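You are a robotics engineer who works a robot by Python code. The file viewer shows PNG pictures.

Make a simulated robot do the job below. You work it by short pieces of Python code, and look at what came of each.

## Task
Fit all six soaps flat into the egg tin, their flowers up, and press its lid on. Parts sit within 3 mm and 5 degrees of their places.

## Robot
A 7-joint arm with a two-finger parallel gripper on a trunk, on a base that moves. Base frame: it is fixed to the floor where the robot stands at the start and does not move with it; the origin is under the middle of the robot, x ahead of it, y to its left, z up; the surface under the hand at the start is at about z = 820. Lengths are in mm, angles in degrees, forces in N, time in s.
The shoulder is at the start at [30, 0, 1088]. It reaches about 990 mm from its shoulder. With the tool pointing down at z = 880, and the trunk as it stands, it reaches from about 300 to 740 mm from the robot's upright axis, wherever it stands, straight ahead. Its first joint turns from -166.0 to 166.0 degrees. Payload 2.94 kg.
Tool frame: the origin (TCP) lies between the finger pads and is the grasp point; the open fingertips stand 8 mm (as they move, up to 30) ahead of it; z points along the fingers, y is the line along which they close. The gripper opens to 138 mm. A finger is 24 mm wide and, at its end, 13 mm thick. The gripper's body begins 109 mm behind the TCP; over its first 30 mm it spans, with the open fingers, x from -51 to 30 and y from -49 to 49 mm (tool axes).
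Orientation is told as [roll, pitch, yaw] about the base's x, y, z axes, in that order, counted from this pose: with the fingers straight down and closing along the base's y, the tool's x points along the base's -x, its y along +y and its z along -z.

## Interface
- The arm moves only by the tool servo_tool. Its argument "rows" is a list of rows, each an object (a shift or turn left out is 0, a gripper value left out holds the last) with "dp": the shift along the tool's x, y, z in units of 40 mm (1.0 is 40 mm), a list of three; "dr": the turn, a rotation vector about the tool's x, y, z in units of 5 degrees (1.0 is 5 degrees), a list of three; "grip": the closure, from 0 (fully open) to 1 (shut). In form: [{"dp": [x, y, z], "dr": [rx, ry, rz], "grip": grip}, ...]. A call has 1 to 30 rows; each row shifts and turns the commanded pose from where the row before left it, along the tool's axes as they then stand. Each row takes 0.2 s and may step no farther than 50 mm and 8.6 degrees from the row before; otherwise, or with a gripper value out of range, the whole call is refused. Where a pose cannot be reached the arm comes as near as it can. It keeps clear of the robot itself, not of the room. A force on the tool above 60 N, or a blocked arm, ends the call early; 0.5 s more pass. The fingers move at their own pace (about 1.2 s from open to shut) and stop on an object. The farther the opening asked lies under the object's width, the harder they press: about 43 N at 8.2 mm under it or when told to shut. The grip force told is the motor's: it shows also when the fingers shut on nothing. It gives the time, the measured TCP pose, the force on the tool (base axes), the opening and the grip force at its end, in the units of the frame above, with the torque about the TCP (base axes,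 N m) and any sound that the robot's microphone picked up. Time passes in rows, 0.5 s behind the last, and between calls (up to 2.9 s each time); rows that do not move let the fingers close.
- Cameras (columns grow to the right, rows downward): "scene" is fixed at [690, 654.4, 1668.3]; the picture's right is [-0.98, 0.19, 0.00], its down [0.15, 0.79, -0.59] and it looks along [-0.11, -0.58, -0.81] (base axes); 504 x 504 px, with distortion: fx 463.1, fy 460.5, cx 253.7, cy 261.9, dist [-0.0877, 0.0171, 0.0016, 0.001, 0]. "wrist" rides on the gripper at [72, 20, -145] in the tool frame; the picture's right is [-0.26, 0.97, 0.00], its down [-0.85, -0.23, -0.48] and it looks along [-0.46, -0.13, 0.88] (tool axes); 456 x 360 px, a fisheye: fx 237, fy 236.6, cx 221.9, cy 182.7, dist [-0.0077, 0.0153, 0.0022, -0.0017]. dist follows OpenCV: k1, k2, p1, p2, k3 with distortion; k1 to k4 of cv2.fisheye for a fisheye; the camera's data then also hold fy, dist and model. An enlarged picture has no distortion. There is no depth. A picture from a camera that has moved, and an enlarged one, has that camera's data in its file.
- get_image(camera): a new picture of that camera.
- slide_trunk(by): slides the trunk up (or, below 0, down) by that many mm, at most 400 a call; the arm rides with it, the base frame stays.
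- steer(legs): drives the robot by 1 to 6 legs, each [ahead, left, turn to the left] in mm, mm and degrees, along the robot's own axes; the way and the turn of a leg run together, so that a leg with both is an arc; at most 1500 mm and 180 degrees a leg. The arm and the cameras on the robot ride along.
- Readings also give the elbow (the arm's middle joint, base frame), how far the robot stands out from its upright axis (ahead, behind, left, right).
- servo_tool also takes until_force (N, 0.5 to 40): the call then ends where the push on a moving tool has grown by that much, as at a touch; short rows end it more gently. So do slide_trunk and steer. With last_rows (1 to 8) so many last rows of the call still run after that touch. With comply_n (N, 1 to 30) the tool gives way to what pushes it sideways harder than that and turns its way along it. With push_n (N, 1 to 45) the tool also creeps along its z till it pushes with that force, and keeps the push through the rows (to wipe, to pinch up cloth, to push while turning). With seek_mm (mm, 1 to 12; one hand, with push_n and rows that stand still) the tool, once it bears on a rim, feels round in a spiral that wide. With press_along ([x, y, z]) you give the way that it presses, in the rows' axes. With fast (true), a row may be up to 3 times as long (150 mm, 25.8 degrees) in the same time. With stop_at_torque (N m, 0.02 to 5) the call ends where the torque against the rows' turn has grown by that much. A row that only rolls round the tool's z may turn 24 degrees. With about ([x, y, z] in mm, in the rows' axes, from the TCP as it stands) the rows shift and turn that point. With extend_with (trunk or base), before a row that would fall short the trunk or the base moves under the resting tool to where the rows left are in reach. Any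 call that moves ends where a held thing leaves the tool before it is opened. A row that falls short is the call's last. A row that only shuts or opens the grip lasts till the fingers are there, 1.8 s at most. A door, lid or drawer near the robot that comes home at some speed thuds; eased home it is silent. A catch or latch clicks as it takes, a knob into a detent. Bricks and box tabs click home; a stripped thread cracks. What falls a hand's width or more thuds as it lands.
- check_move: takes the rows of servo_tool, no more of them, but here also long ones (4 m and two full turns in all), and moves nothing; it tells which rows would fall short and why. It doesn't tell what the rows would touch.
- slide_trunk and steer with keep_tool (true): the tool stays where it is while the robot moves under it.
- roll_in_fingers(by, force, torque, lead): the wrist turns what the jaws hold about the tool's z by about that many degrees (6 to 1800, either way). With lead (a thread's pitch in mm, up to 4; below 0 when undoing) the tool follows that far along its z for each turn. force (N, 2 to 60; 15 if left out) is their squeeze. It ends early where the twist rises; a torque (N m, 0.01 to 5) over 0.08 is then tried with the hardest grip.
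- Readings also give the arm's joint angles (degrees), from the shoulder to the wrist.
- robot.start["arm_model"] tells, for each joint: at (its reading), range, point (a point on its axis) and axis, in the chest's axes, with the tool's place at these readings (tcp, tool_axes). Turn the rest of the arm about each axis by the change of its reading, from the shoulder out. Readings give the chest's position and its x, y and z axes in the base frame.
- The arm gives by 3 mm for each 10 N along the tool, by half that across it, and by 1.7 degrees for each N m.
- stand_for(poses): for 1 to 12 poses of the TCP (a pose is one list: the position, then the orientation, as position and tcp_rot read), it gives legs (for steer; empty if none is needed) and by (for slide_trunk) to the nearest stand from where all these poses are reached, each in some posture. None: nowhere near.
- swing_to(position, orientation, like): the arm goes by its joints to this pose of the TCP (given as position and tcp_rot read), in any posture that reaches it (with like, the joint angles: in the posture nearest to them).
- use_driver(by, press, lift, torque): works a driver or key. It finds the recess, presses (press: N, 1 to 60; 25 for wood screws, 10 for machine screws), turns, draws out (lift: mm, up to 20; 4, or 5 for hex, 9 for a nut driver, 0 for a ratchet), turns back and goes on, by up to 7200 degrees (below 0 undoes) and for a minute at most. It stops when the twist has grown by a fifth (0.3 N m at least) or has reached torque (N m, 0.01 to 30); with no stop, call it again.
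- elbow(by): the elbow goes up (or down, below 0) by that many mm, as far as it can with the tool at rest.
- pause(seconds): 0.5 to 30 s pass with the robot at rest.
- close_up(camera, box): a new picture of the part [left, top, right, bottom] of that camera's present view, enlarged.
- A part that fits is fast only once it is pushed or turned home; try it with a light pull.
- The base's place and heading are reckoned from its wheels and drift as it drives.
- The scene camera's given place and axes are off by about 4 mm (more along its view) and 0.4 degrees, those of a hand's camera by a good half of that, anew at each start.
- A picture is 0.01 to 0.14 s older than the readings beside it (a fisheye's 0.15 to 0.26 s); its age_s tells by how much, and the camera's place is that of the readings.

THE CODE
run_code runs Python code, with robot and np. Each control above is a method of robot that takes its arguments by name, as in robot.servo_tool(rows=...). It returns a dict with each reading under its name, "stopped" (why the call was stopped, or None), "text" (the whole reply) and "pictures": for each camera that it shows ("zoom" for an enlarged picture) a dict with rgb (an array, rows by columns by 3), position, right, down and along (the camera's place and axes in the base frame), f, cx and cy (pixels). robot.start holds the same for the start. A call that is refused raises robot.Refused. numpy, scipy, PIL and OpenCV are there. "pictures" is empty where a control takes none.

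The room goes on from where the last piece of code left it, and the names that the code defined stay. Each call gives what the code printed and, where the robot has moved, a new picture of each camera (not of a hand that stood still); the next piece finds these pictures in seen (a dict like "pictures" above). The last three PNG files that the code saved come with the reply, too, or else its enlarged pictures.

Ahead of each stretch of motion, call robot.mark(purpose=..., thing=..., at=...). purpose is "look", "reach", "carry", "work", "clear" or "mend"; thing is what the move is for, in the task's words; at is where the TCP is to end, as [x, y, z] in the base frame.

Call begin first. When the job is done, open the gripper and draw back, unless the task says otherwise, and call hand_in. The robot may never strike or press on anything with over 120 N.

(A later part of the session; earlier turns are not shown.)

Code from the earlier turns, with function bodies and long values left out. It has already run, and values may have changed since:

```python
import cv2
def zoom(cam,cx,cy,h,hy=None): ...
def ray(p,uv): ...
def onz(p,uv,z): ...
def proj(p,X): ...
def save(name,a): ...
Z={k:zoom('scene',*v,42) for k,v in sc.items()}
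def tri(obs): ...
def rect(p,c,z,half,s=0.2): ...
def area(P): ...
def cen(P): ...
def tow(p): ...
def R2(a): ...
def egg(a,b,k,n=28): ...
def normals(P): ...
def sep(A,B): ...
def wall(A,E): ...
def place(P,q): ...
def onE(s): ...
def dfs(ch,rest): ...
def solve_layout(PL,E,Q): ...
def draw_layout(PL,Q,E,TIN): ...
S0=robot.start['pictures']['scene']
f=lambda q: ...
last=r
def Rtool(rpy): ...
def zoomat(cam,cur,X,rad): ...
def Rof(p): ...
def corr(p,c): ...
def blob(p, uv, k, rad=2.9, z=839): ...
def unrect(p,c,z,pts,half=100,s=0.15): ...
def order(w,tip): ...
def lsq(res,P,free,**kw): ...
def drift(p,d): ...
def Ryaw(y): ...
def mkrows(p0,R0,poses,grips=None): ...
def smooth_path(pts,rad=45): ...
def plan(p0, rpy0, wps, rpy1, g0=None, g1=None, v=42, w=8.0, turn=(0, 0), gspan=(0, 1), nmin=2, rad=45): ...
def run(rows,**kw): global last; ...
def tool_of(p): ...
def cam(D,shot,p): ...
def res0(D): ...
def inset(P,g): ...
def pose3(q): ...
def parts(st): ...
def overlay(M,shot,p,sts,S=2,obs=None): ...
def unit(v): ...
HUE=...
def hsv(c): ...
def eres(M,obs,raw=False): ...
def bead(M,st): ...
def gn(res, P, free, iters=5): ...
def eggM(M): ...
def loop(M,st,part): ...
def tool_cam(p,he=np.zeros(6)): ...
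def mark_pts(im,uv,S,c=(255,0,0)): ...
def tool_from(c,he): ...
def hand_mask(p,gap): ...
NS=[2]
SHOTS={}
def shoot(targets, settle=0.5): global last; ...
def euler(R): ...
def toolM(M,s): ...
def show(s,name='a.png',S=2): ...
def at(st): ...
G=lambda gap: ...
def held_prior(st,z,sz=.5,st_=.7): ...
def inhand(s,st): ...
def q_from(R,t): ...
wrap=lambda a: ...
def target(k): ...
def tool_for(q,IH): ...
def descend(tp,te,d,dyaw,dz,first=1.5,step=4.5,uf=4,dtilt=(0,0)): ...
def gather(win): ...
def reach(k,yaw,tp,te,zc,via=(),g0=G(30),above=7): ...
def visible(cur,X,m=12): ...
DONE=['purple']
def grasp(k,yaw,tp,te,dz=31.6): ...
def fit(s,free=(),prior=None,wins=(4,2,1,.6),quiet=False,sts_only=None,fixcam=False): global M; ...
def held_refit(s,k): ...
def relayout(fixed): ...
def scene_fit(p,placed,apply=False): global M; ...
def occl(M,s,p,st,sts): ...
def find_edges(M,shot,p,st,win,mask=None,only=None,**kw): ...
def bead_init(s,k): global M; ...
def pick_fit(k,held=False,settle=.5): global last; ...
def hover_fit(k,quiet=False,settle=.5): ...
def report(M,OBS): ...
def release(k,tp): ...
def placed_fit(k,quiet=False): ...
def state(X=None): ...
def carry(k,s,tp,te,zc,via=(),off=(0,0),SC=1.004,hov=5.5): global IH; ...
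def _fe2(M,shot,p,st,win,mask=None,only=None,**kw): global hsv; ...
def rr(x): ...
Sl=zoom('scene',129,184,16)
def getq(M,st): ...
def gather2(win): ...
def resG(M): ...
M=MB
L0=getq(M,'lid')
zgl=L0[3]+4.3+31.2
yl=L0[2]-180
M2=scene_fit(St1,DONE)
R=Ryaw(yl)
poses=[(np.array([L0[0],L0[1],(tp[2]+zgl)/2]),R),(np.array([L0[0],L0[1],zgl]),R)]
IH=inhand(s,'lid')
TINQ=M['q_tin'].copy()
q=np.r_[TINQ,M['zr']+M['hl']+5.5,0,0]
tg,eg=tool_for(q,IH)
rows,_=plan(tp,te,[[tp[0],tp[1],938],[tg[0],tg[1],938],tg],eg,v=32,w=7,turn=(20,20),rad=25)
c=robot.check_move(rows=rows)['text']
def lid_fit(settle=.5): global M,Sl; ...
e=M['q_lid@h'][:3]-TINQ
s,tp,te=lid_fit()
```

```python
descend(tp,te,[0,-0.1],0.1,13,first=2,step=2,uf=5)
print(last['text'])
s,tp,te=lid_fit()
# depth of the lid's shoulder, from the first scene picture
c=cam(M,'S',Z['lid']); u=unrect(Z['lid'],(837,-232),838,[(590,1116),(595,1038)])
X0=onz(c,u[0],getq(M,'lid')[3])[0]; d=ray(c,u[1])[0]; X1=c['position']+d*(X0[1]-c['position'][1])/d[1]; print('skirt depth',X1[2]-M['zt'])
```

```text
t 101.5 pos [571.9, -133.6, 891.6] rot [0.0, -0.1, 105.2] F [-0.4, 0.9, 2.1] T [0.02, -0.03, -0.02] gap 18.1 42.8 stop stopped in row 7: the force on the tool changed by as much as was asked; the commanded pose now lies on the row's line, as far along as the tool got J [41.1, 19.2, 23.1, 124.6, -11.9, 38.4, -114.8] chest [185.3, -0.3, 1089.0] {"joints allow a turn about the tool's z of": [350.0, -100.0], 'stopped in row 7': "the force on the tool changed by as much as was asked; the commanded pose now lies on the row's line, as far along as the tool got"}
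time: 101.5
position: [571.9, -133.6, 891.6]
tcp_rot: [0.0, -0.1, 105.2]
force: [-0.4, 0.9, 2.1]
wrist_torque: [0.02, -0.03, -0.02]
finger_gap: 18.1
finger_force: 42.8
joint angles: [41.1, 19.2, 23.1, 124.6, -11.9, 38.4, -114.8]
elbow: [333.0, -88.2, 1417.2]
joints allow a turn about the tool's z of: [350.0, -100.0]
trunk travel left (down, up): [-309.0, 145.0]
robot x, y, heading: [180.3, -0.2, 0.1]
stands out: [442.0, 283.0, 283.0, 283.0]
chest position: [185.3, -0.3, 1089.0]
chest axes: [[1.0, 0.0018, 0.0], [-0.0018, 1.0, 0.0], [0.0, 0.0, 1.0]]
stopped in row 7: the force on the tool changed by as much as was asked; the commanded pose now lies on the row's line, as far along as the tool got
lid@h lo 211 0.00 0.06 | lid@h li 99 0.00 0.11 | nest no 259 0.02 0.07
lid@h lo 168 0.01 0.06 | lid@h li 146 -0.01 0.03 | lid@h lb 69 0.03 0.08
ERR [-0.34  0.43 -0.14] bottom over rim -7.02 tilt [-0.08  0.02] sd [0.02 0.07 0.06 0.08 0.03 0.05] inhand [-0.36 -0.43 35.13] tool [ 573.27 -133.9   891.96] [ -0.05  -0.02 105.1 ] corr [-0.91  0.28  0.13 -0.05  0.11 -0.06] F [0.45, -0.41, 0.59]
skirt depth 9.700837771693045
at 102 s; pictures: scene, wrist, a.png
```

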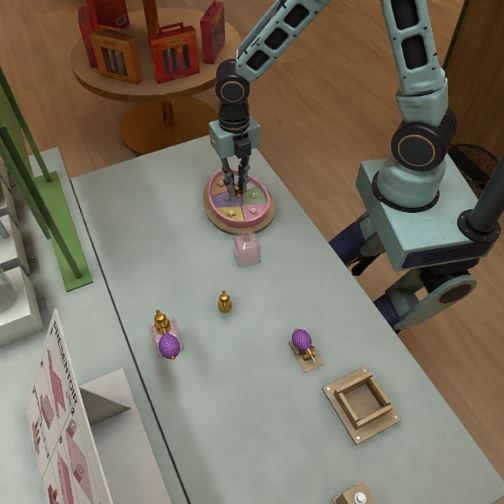

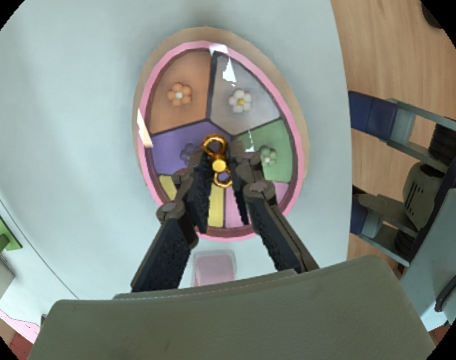

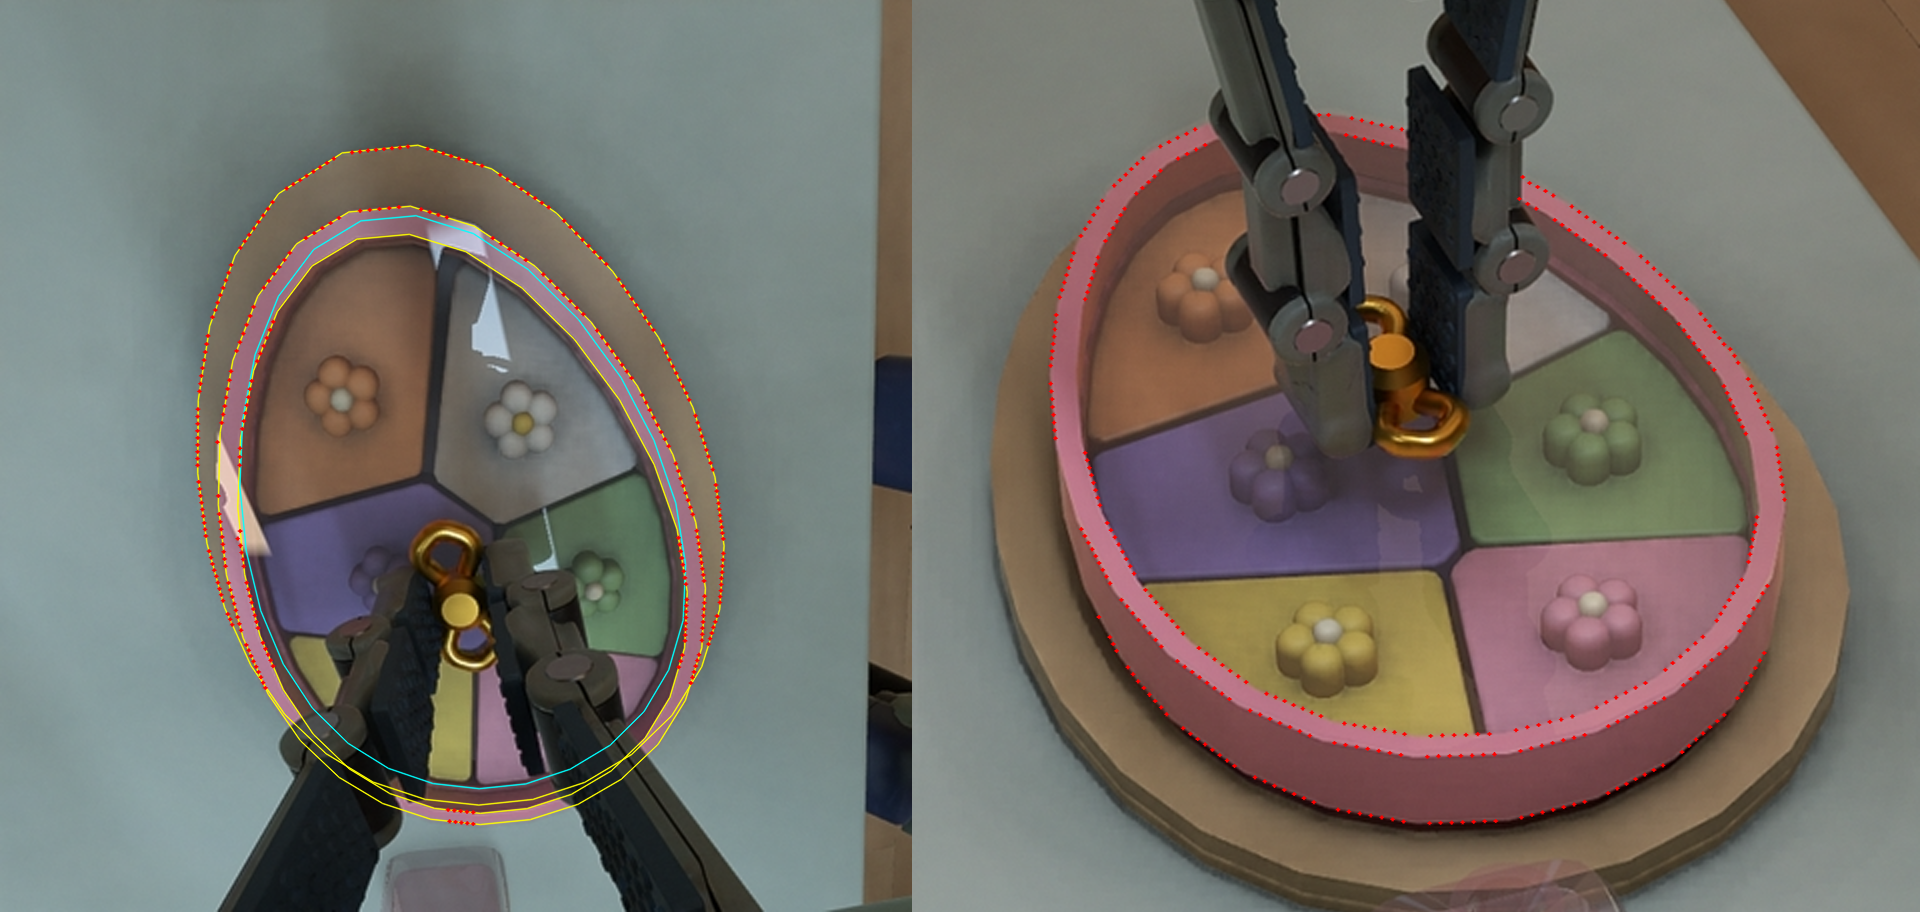

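```python
robot.mark(purpose='work',thing='lid',at=[float(tp[0]),float(tp[1]),float(tp[2]-2.5)])
run([{} for _ in range(8)],push_n=25)
print(last['text'])
s,tp,te=lid_fit(0)
```

```text
t 104.0 pos [572.3, -135.0, 891.5] rot [-0.1, 0.0, 105.2] F [-1.2, 0.6, 23.2] T [0.1, 0.14, -0.03] gap 18.1 43.0 stop None J [41.0, 19.6, 23.0, 124.5, -12.2, 38.1, -114.6] chest [182.2, 0.6, 1089.0] {'mean force': [-1.16, 0.31, 21.0], "joints allow a turn about the tool's z of": [350.0, -100.0], 'heard': 'snap'}
time: 104.0
position: [572.3, -135.0, 891.5]
tcp_rot: [-0.1, 0.0, 105.2]
force: [-1.2, 0.6, 23.2]
mean force: [-1.16, 0.31, 21.0]
wrist_torque: [0.1, 0.14, -0.03]
finger_gap: 18.1
finger_force: 43.0
joint angles: [41.0, 19.6, 23.0, 124.5, -12.2, 38.1, -114.6]
elbow: [332.6, -89.7, 1417.9]
joints allow a turn about the tool's z of: [350.0, -100.0]
trunk travel left (down, up): [-309.0, 145.0]
robot x, y, heading: [180.3, -0.2, 0.1]
stands out: [442.0, 283.0, 283.0, 283.0]
chest position: [182.2, 0.6, 1089.0]
chest axes: [[1.0, 0.0018, 0.0015], [-0.0018, 1.0, -0.0005], [-0.0015, 0.0005, 1.0]]
heard: snap
lid@h lo 218 -0.00 0.04 | lid@h li 99 0.00 0.11 | nest no 264 0.02 0.07
lid@h lo 167 0.01 0.04 | lid@h li 146 -0.02 0.03 | lid@h lb 69 0.02 0.03
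ERR [-0.09  0.07 -0.13] bottom over rim -8.27 tilt [-0.07 -0.01] sd [0.02 0.07 0.06 0.08 0.03 0.05] inhand [-0.37 -0.4  35.1 ] tool [ 573.51 -134.19  890.67] [ -0.1    0.11 105.1 ] corr [ 0.25  1.01  0.23 -0.07  0.09 -0.08] F [-1.16, 0.31, 21.0]
at 104 s; pictures: scene, wrist, a.png
```

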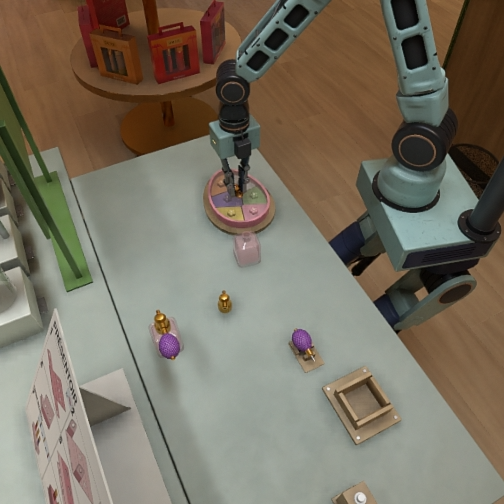

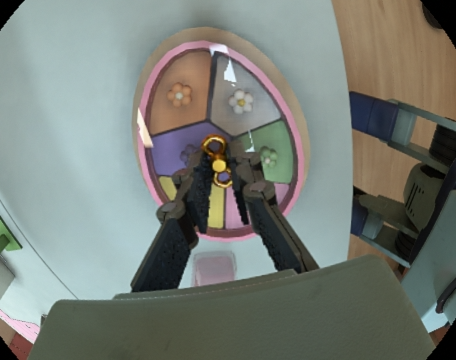

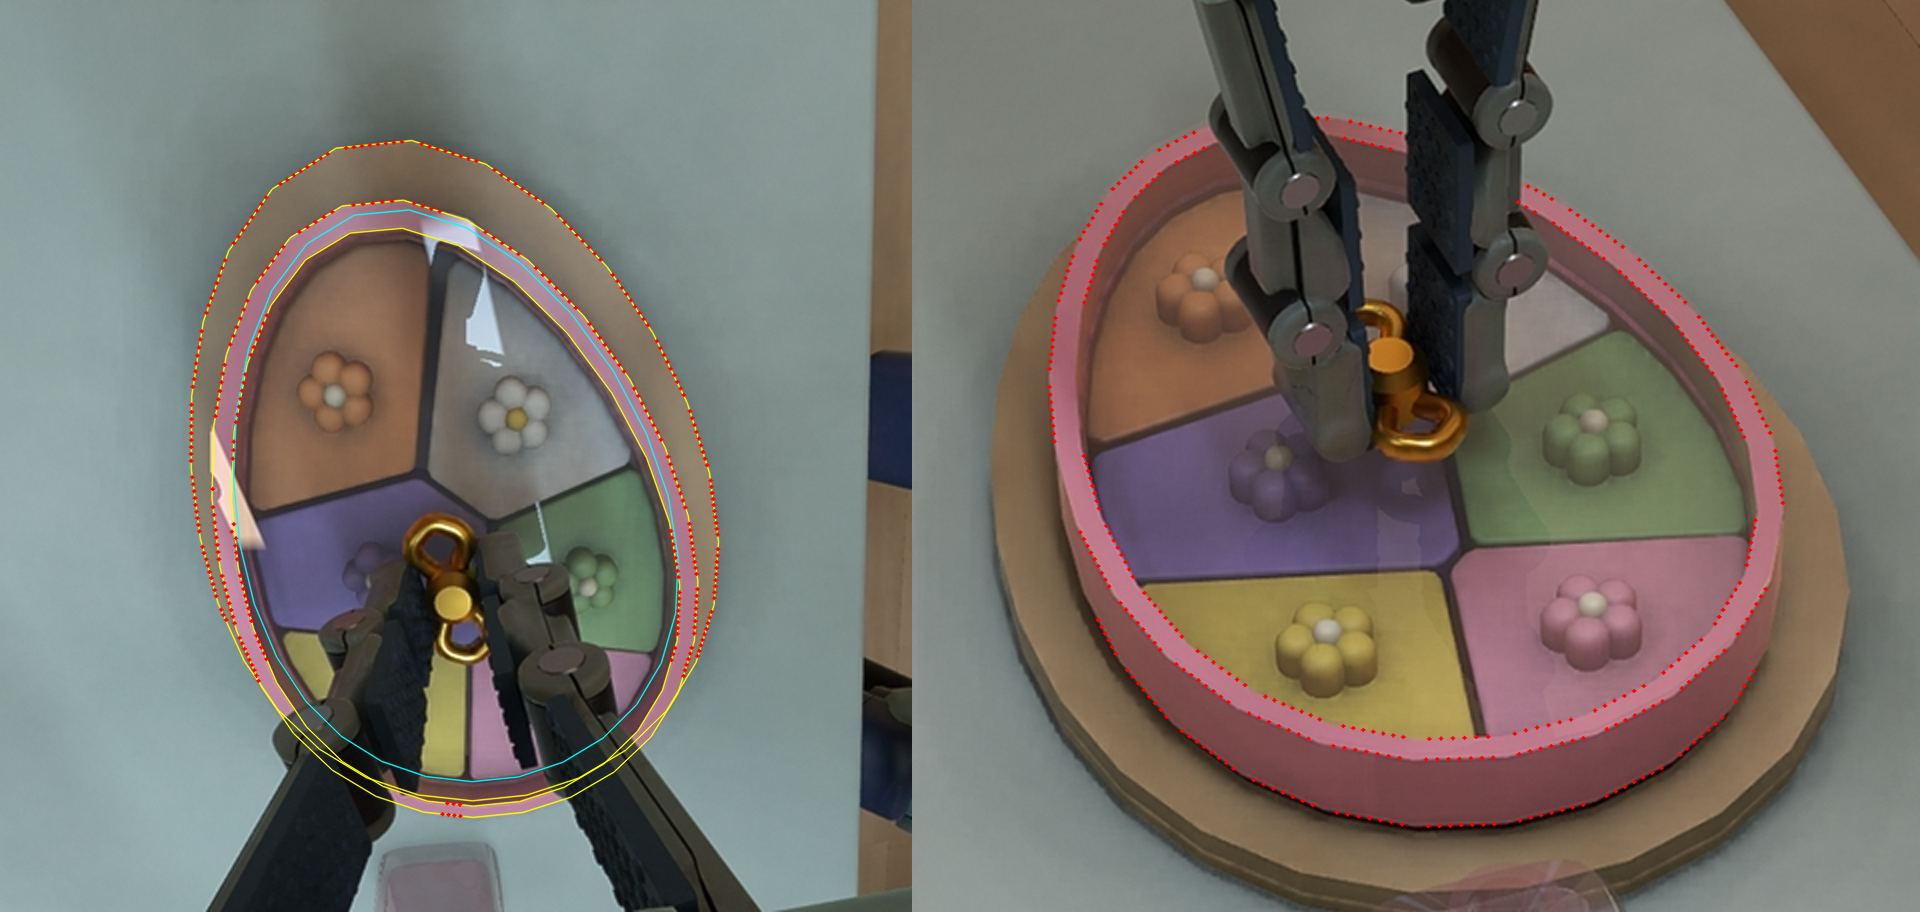

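```python
robot.mark(purpose='work',thing='lid',at=[float(tp[0]),float(tp[1]),float(tp[2]+1.5)])
up=lambda d,n:[{'dp':[0,0,-d/n/40]} for _ in range(n)]+[{},{},{}]
r=run(up(4,3)); f=r['mean force'][2]
if f>2: r=run(up(min(f*.3+2.0,6),4))
s,tp,te=lid_fit(.5)
```

```text
t 105.2 pos [572.4, -135.0, 891.6] rot [-0.1, 0.0, 105.2] F [-2.3, 0.8, 12.0] T [0.02, 0.02, -0.01] gap 18.1 42.6 stop None J [41.0, 19.5, 23.0, 124.5, -12.2, 38.1, -114.6] chest [182.6, 0.5, 1089.0] {'mean force': [-1.81, 0.28, 12.94], "joints allow a turn about the tool's z of": [350.0, -100.0]}
t 106.7 pos [570.0, -134.7, 891.8] rot [0.0, 0.0, 105.2] F [0.2, -0.4, -3.1] T [-0.02, -0.07, 0.0] gap 18.1 43.1 stop None J [41.1, 19.3, 23.0, 124.8, -12.1, 38.1, -114.7] chest [184.4, -0.5, 1087.8] {'mean force': [0.92, -0.02, -3.42], "joints allow a turn about the tool's z of": [350.0, -100.0]}
lid@h lo 210 -0.00 0.05 | lid@h li 100 0.00 0.11 | nest no 263 0.01 0.07
lid@h lo 168 0.01 0.06 | lid@h li 146 -0.01 0.04 | lid@h lb 65 0.03 0.07
ERR [-0.71 -0.09 -0.18] bottom over rim -8.03 tilt [-0.06  0.09] sd [0.02 0.07 0.06 0.08 0.03 0.05] inhand [-0.36 -0.4  35.09] tool [ 572.94 -134.32  890.91] [  0.     0.12 105.06] corr [ 0.25  1.15  0.32 -0.03  0.08 -0.08] F [0.32, -0.39, -3.1]
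at 107 s; pictures: scene, wrist, a.png
```

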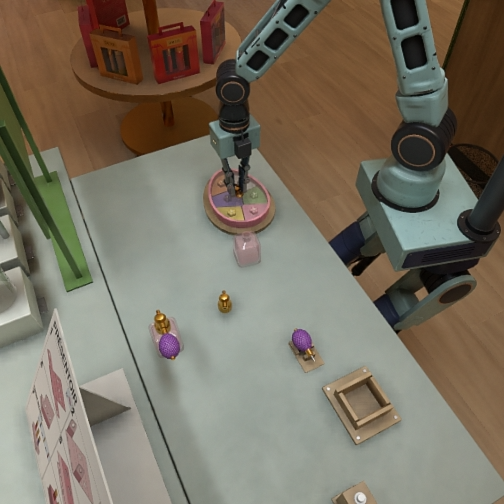

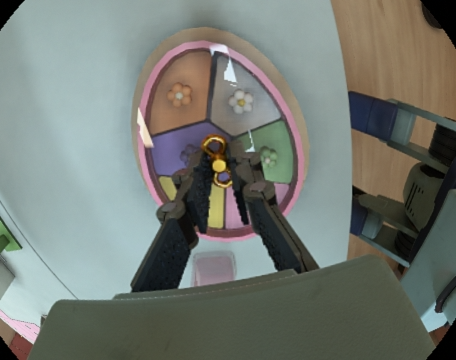

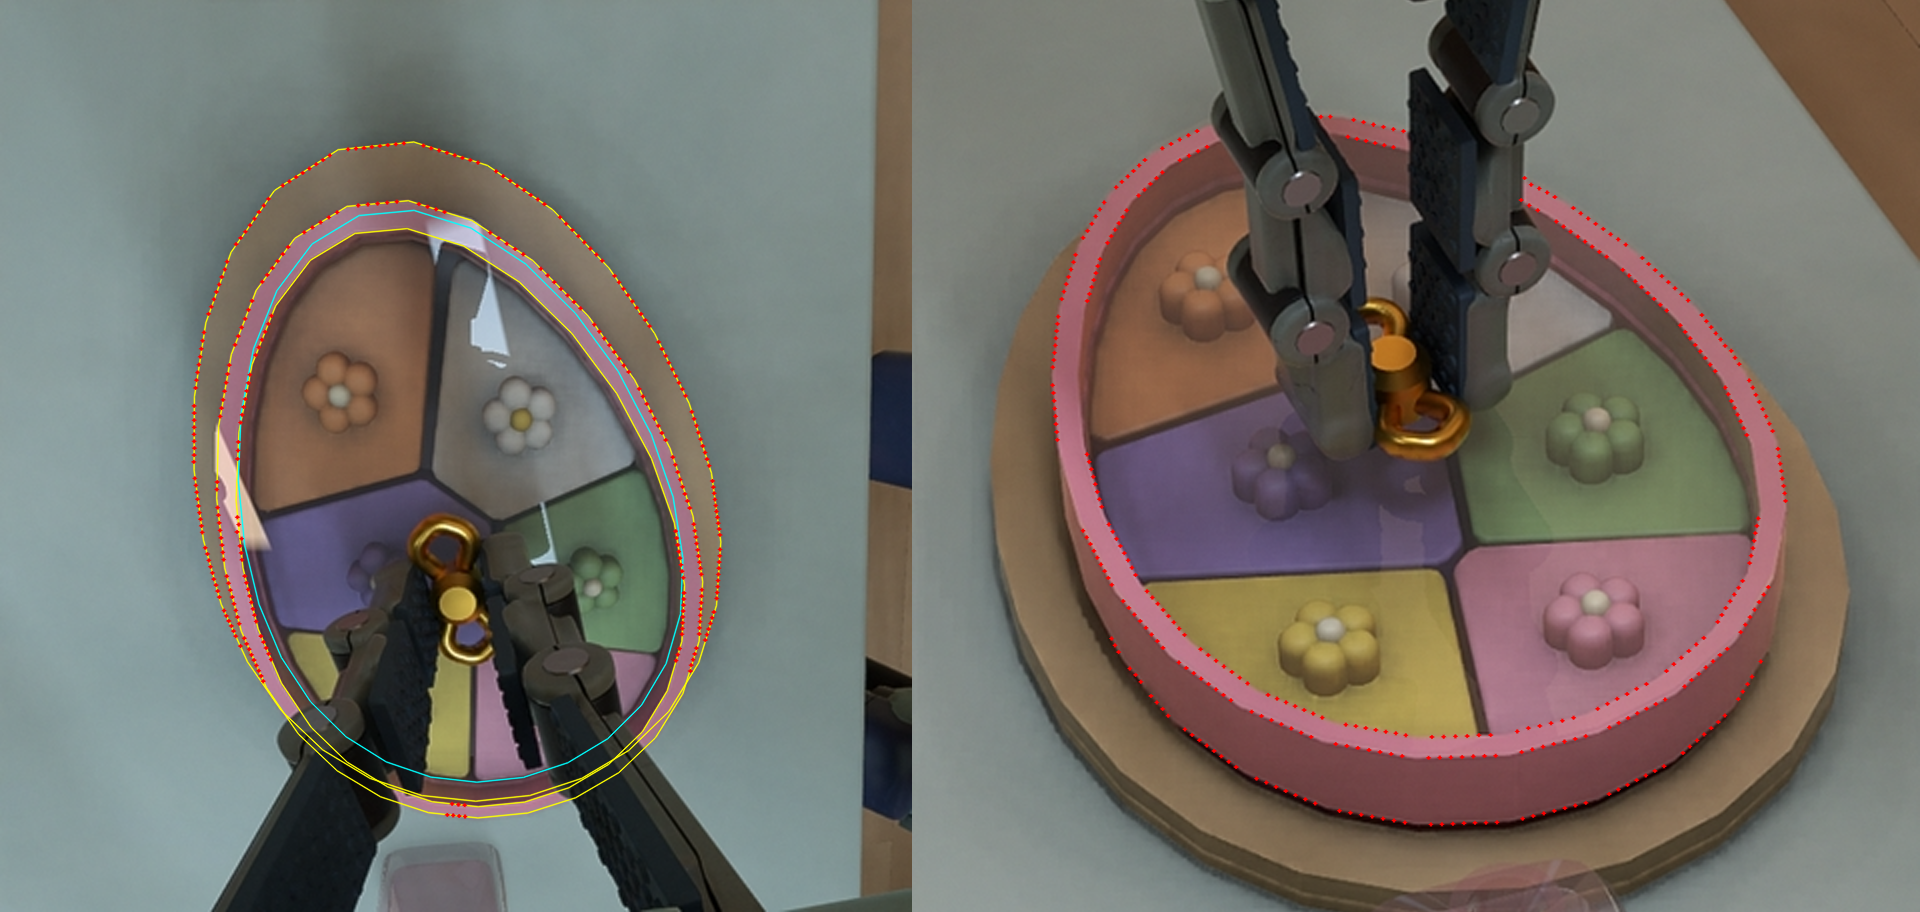

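```python
run([{'dp':[0,0,.7/40]},{'dp':[0,0,.7/40]},{},{}])
robot.mark(purpose='clear',thing='lid',at=[545,-150,1040])
run([{'grip':G(14)},{'grip':G(21)},{'grip':G(34)}])
rows,_=plan(tp,te,[[tp[0],tp[1],960],[545,-150,1040]],te,G(34),0,v=36,gspan=(.1,1))
run(rows)
last=robot.pause(seconds=1.5); print(last['position'],last['finger_gap'],last.get('heard'))
Sl=zoom('scene',239,197,42); cur=robot.get_image(camera='wrist')['pictures']['wrist']
NS[0]+=1; s='W%d'%NS[0]; M['n'+s]=np.zeros(6); pw=zoomat('wrist',cur,[*TINQ[:2],845],105)
SHOTS[s]=dict(V=[(s,pw,['nest'])],full=cur,read=last,gap=last['finger_gap']); fit(s,wins=(5,3,1.6,1),quiet=True)
st='lid@h'
for win in(1.2,.7,.5):
    obs=find_edges(M,s,pw,st,win)+find_edges(M,s,pw,'nest',win)+find_edges(M,'S',Sl,st,win)
    M,sd,r=gn(lambda X:(X['n'+s]/[3,3,3,.12,.12,.12],np.concatenate([x/ob['sig'] for x,ob in zip(eres(X,obs,True),obs)])),M,['n'+s,'q_'+st],2)
q=M['q_'+st]; print('lid',q,'bottom over rim',q[3]-M['hl']-M['zr'])
d=q[:2]-TINQ[:2]; M['q_tin']=q[:3].copy()
for k in DONE: M['q_'+k+'@t']=M['q_'+k+'@t']+[d[0],d[1],0]
HUE.update({'purple':(235,325),'pink':(290,360)})
q0={k+'@t':M['q_'+k+'@t'].copy() for k in DONE}
for win in(.9,.6):
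    obs=[o for n in q0 for sh,p in((s,pw),('S',Sl)) for o in find_edges(M,sh,p,n,win,only=['top'])]
    M,sd,r=gn(lambda X:(np.concatenate([X['q_'+n]-q0[n] for n in q0]),np.concatenate([x/ob['sig'] for x,ob in zip(eres(X,obs,True),obs)])),M,['q_'+n for n in q0],2)
report(M,obs); state()
save('a.png',np.hstack([cv2.resize(p['rgb'],(900,900),interpolation=cv2.INTER_CUBIC) for p in(pw,Sl)]))
save('b.png',np.hstack([S0['rgb'],robot.get_image(camera='scene')['pictures']['scene']['rgb']]))
```

```text
t 108.1 pos [570.3, -134.5, 891.7] rot [0.0, 0.1, 105.3] F [0.0, -2.0, -0.8] T [-0.03, -0.05, 0.02] gap 18.1 42.3 stop None J [41.0, 19.3, 23.0, 124.7, -12.1, 38.0, -114.6] chest [184.2, -0.6, 1087.9] {'mean force': [-0.42, -1.72, -1.21], "joints allow a turn about the tool's z of": [350.0, -100.0]}
t 109.1 pos [571.0, -133.9, 889.6] rot [0.0, 0.1, 105.3] F [-0.1, -0.3, 0.2] T [-0.02, -0.02, 0.0] gap 33.4 0.0 stop None J [41.0, 19.3, 23.0, 124.9, -12.1, 37.9, -114.6] chest [184.2, -0.4, 1087.9] {'mean force': [0.47, -0.88, -0.44], "joints allow a turn about the tool's z of": [350.0, -100.0]}
t 111.0 pos [543.4, -150.2, 1037.7] rot [0.1, 0.0, 105.2] F [-0.4, 0.8, -0.3] T [0.02, 0.03, 0.01] gap 138.1 0.0 stop None J [47.7, 1.0, 23.4, 117.7, -0.6, 61.5, -129.1] chest [184.3, -0.4, 1087.9] {"joints allow a turn about the tool's z of": [300.0, -40.0]}
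[543.3, -149.8, 1037.7] 138.1 None
lid [ 573.53 -133.72  -74.86  855.76   -0.05   -0.  ] bottom over rim -8.07612662595568
purple@t top 107 -0.01 0.12 | yellow@t top 107 -0.12 0.10 | pink@t top 94 -0.11 0.20 | green@t top 103 0.07 0.39 | white@t top 96 -0.11 0.12 | orange@t top 107 -0.00 0.16
purple [ 597.15 -130.73    5.52] off nominal [-0.39  0.57  0.19] wall 1.22
yellow [ 595.39  -82.08 -105.1 ] off nominal [-0.45  0.22  0.35] wall 1.2
pink [542.05 -79.03  14.65] off nominal [-1.04  0.54  0.21] wall -0.35
green [ 532.68 -128.49  161.18] off nominal [-0.97  1.78 -0.82] wall 0.45
white [ 556.15 -178.06   32.68] off nominal [-1.54  1.17 -0.9 ] wall 0.8
orange [ 603.95 -184.28    9.05] off nominal [ 0.08  0.03 -0.14] wall 1.05
at 112 s; pictures: scene, wrist, a.png, b.png
```

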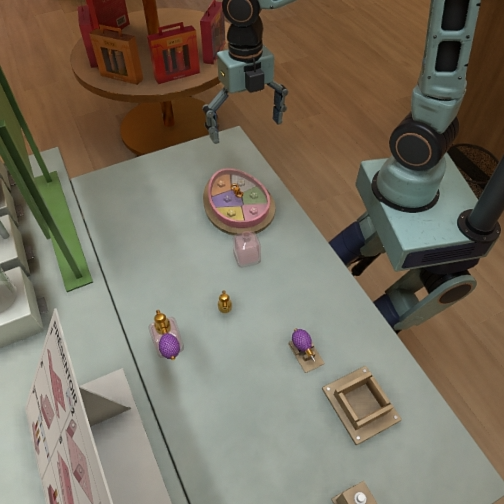

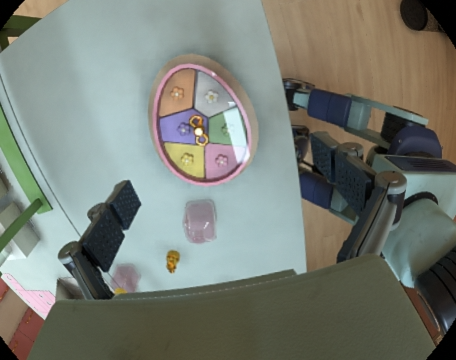

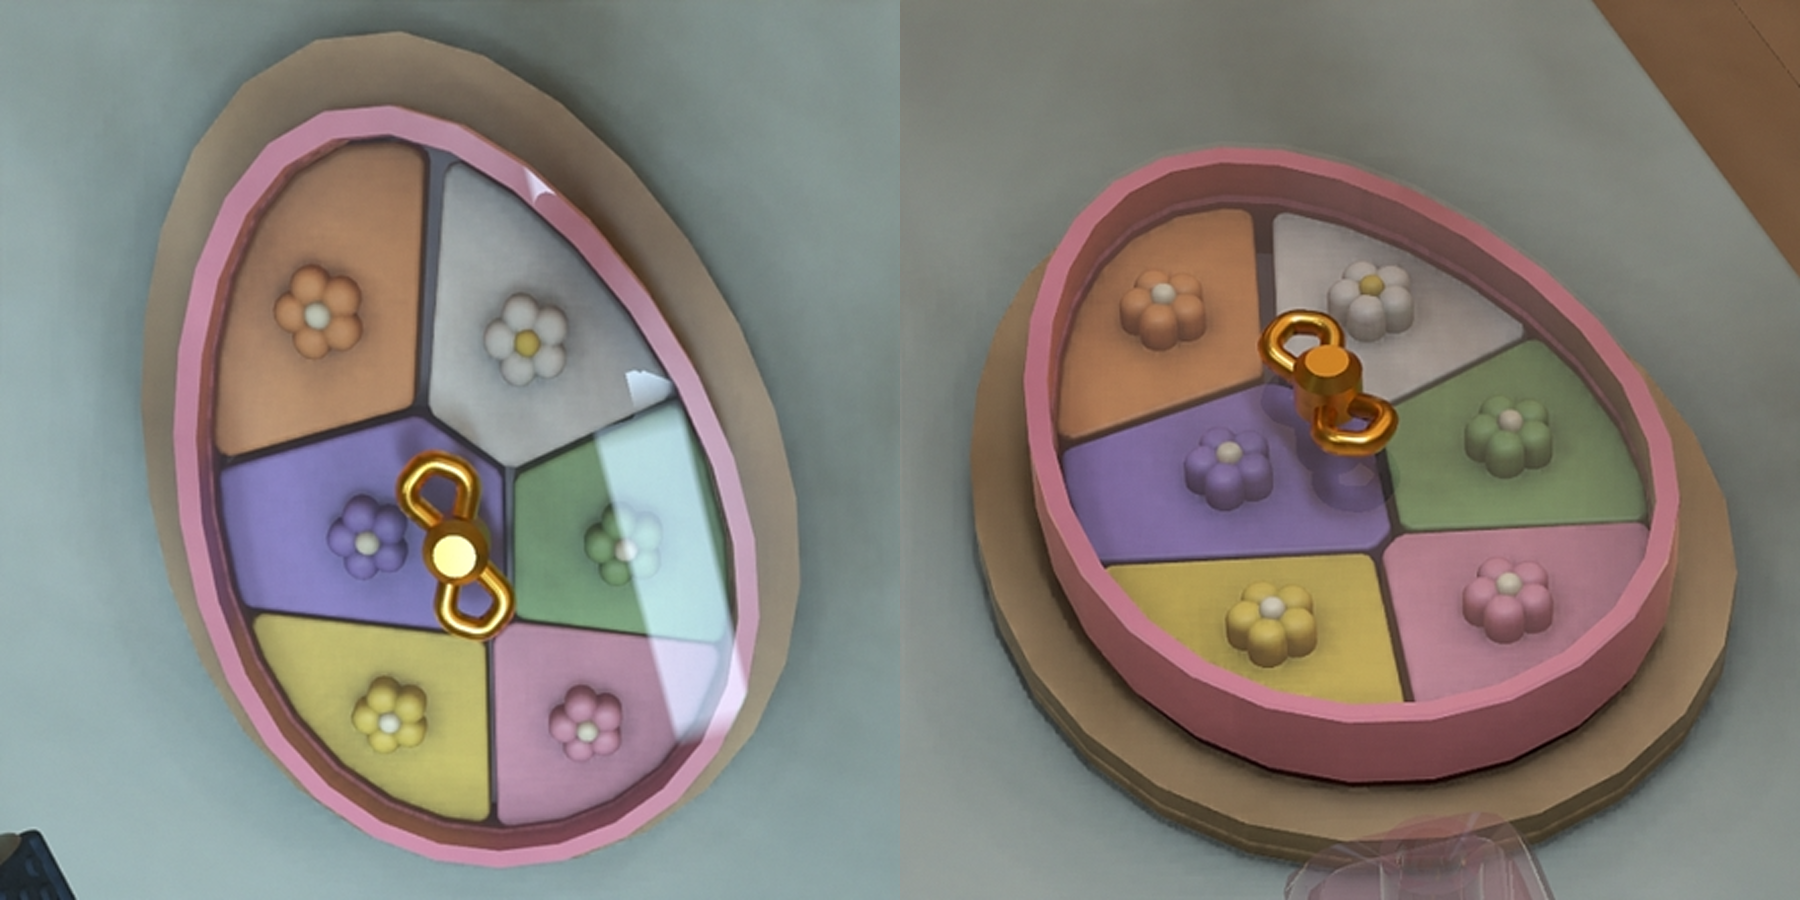

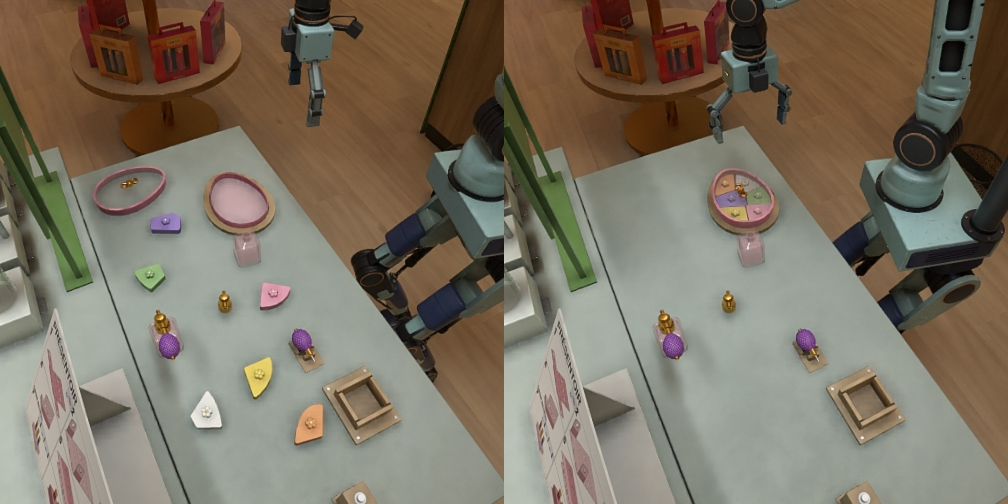

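Request:
hand_in()

```text
Handed in.
```

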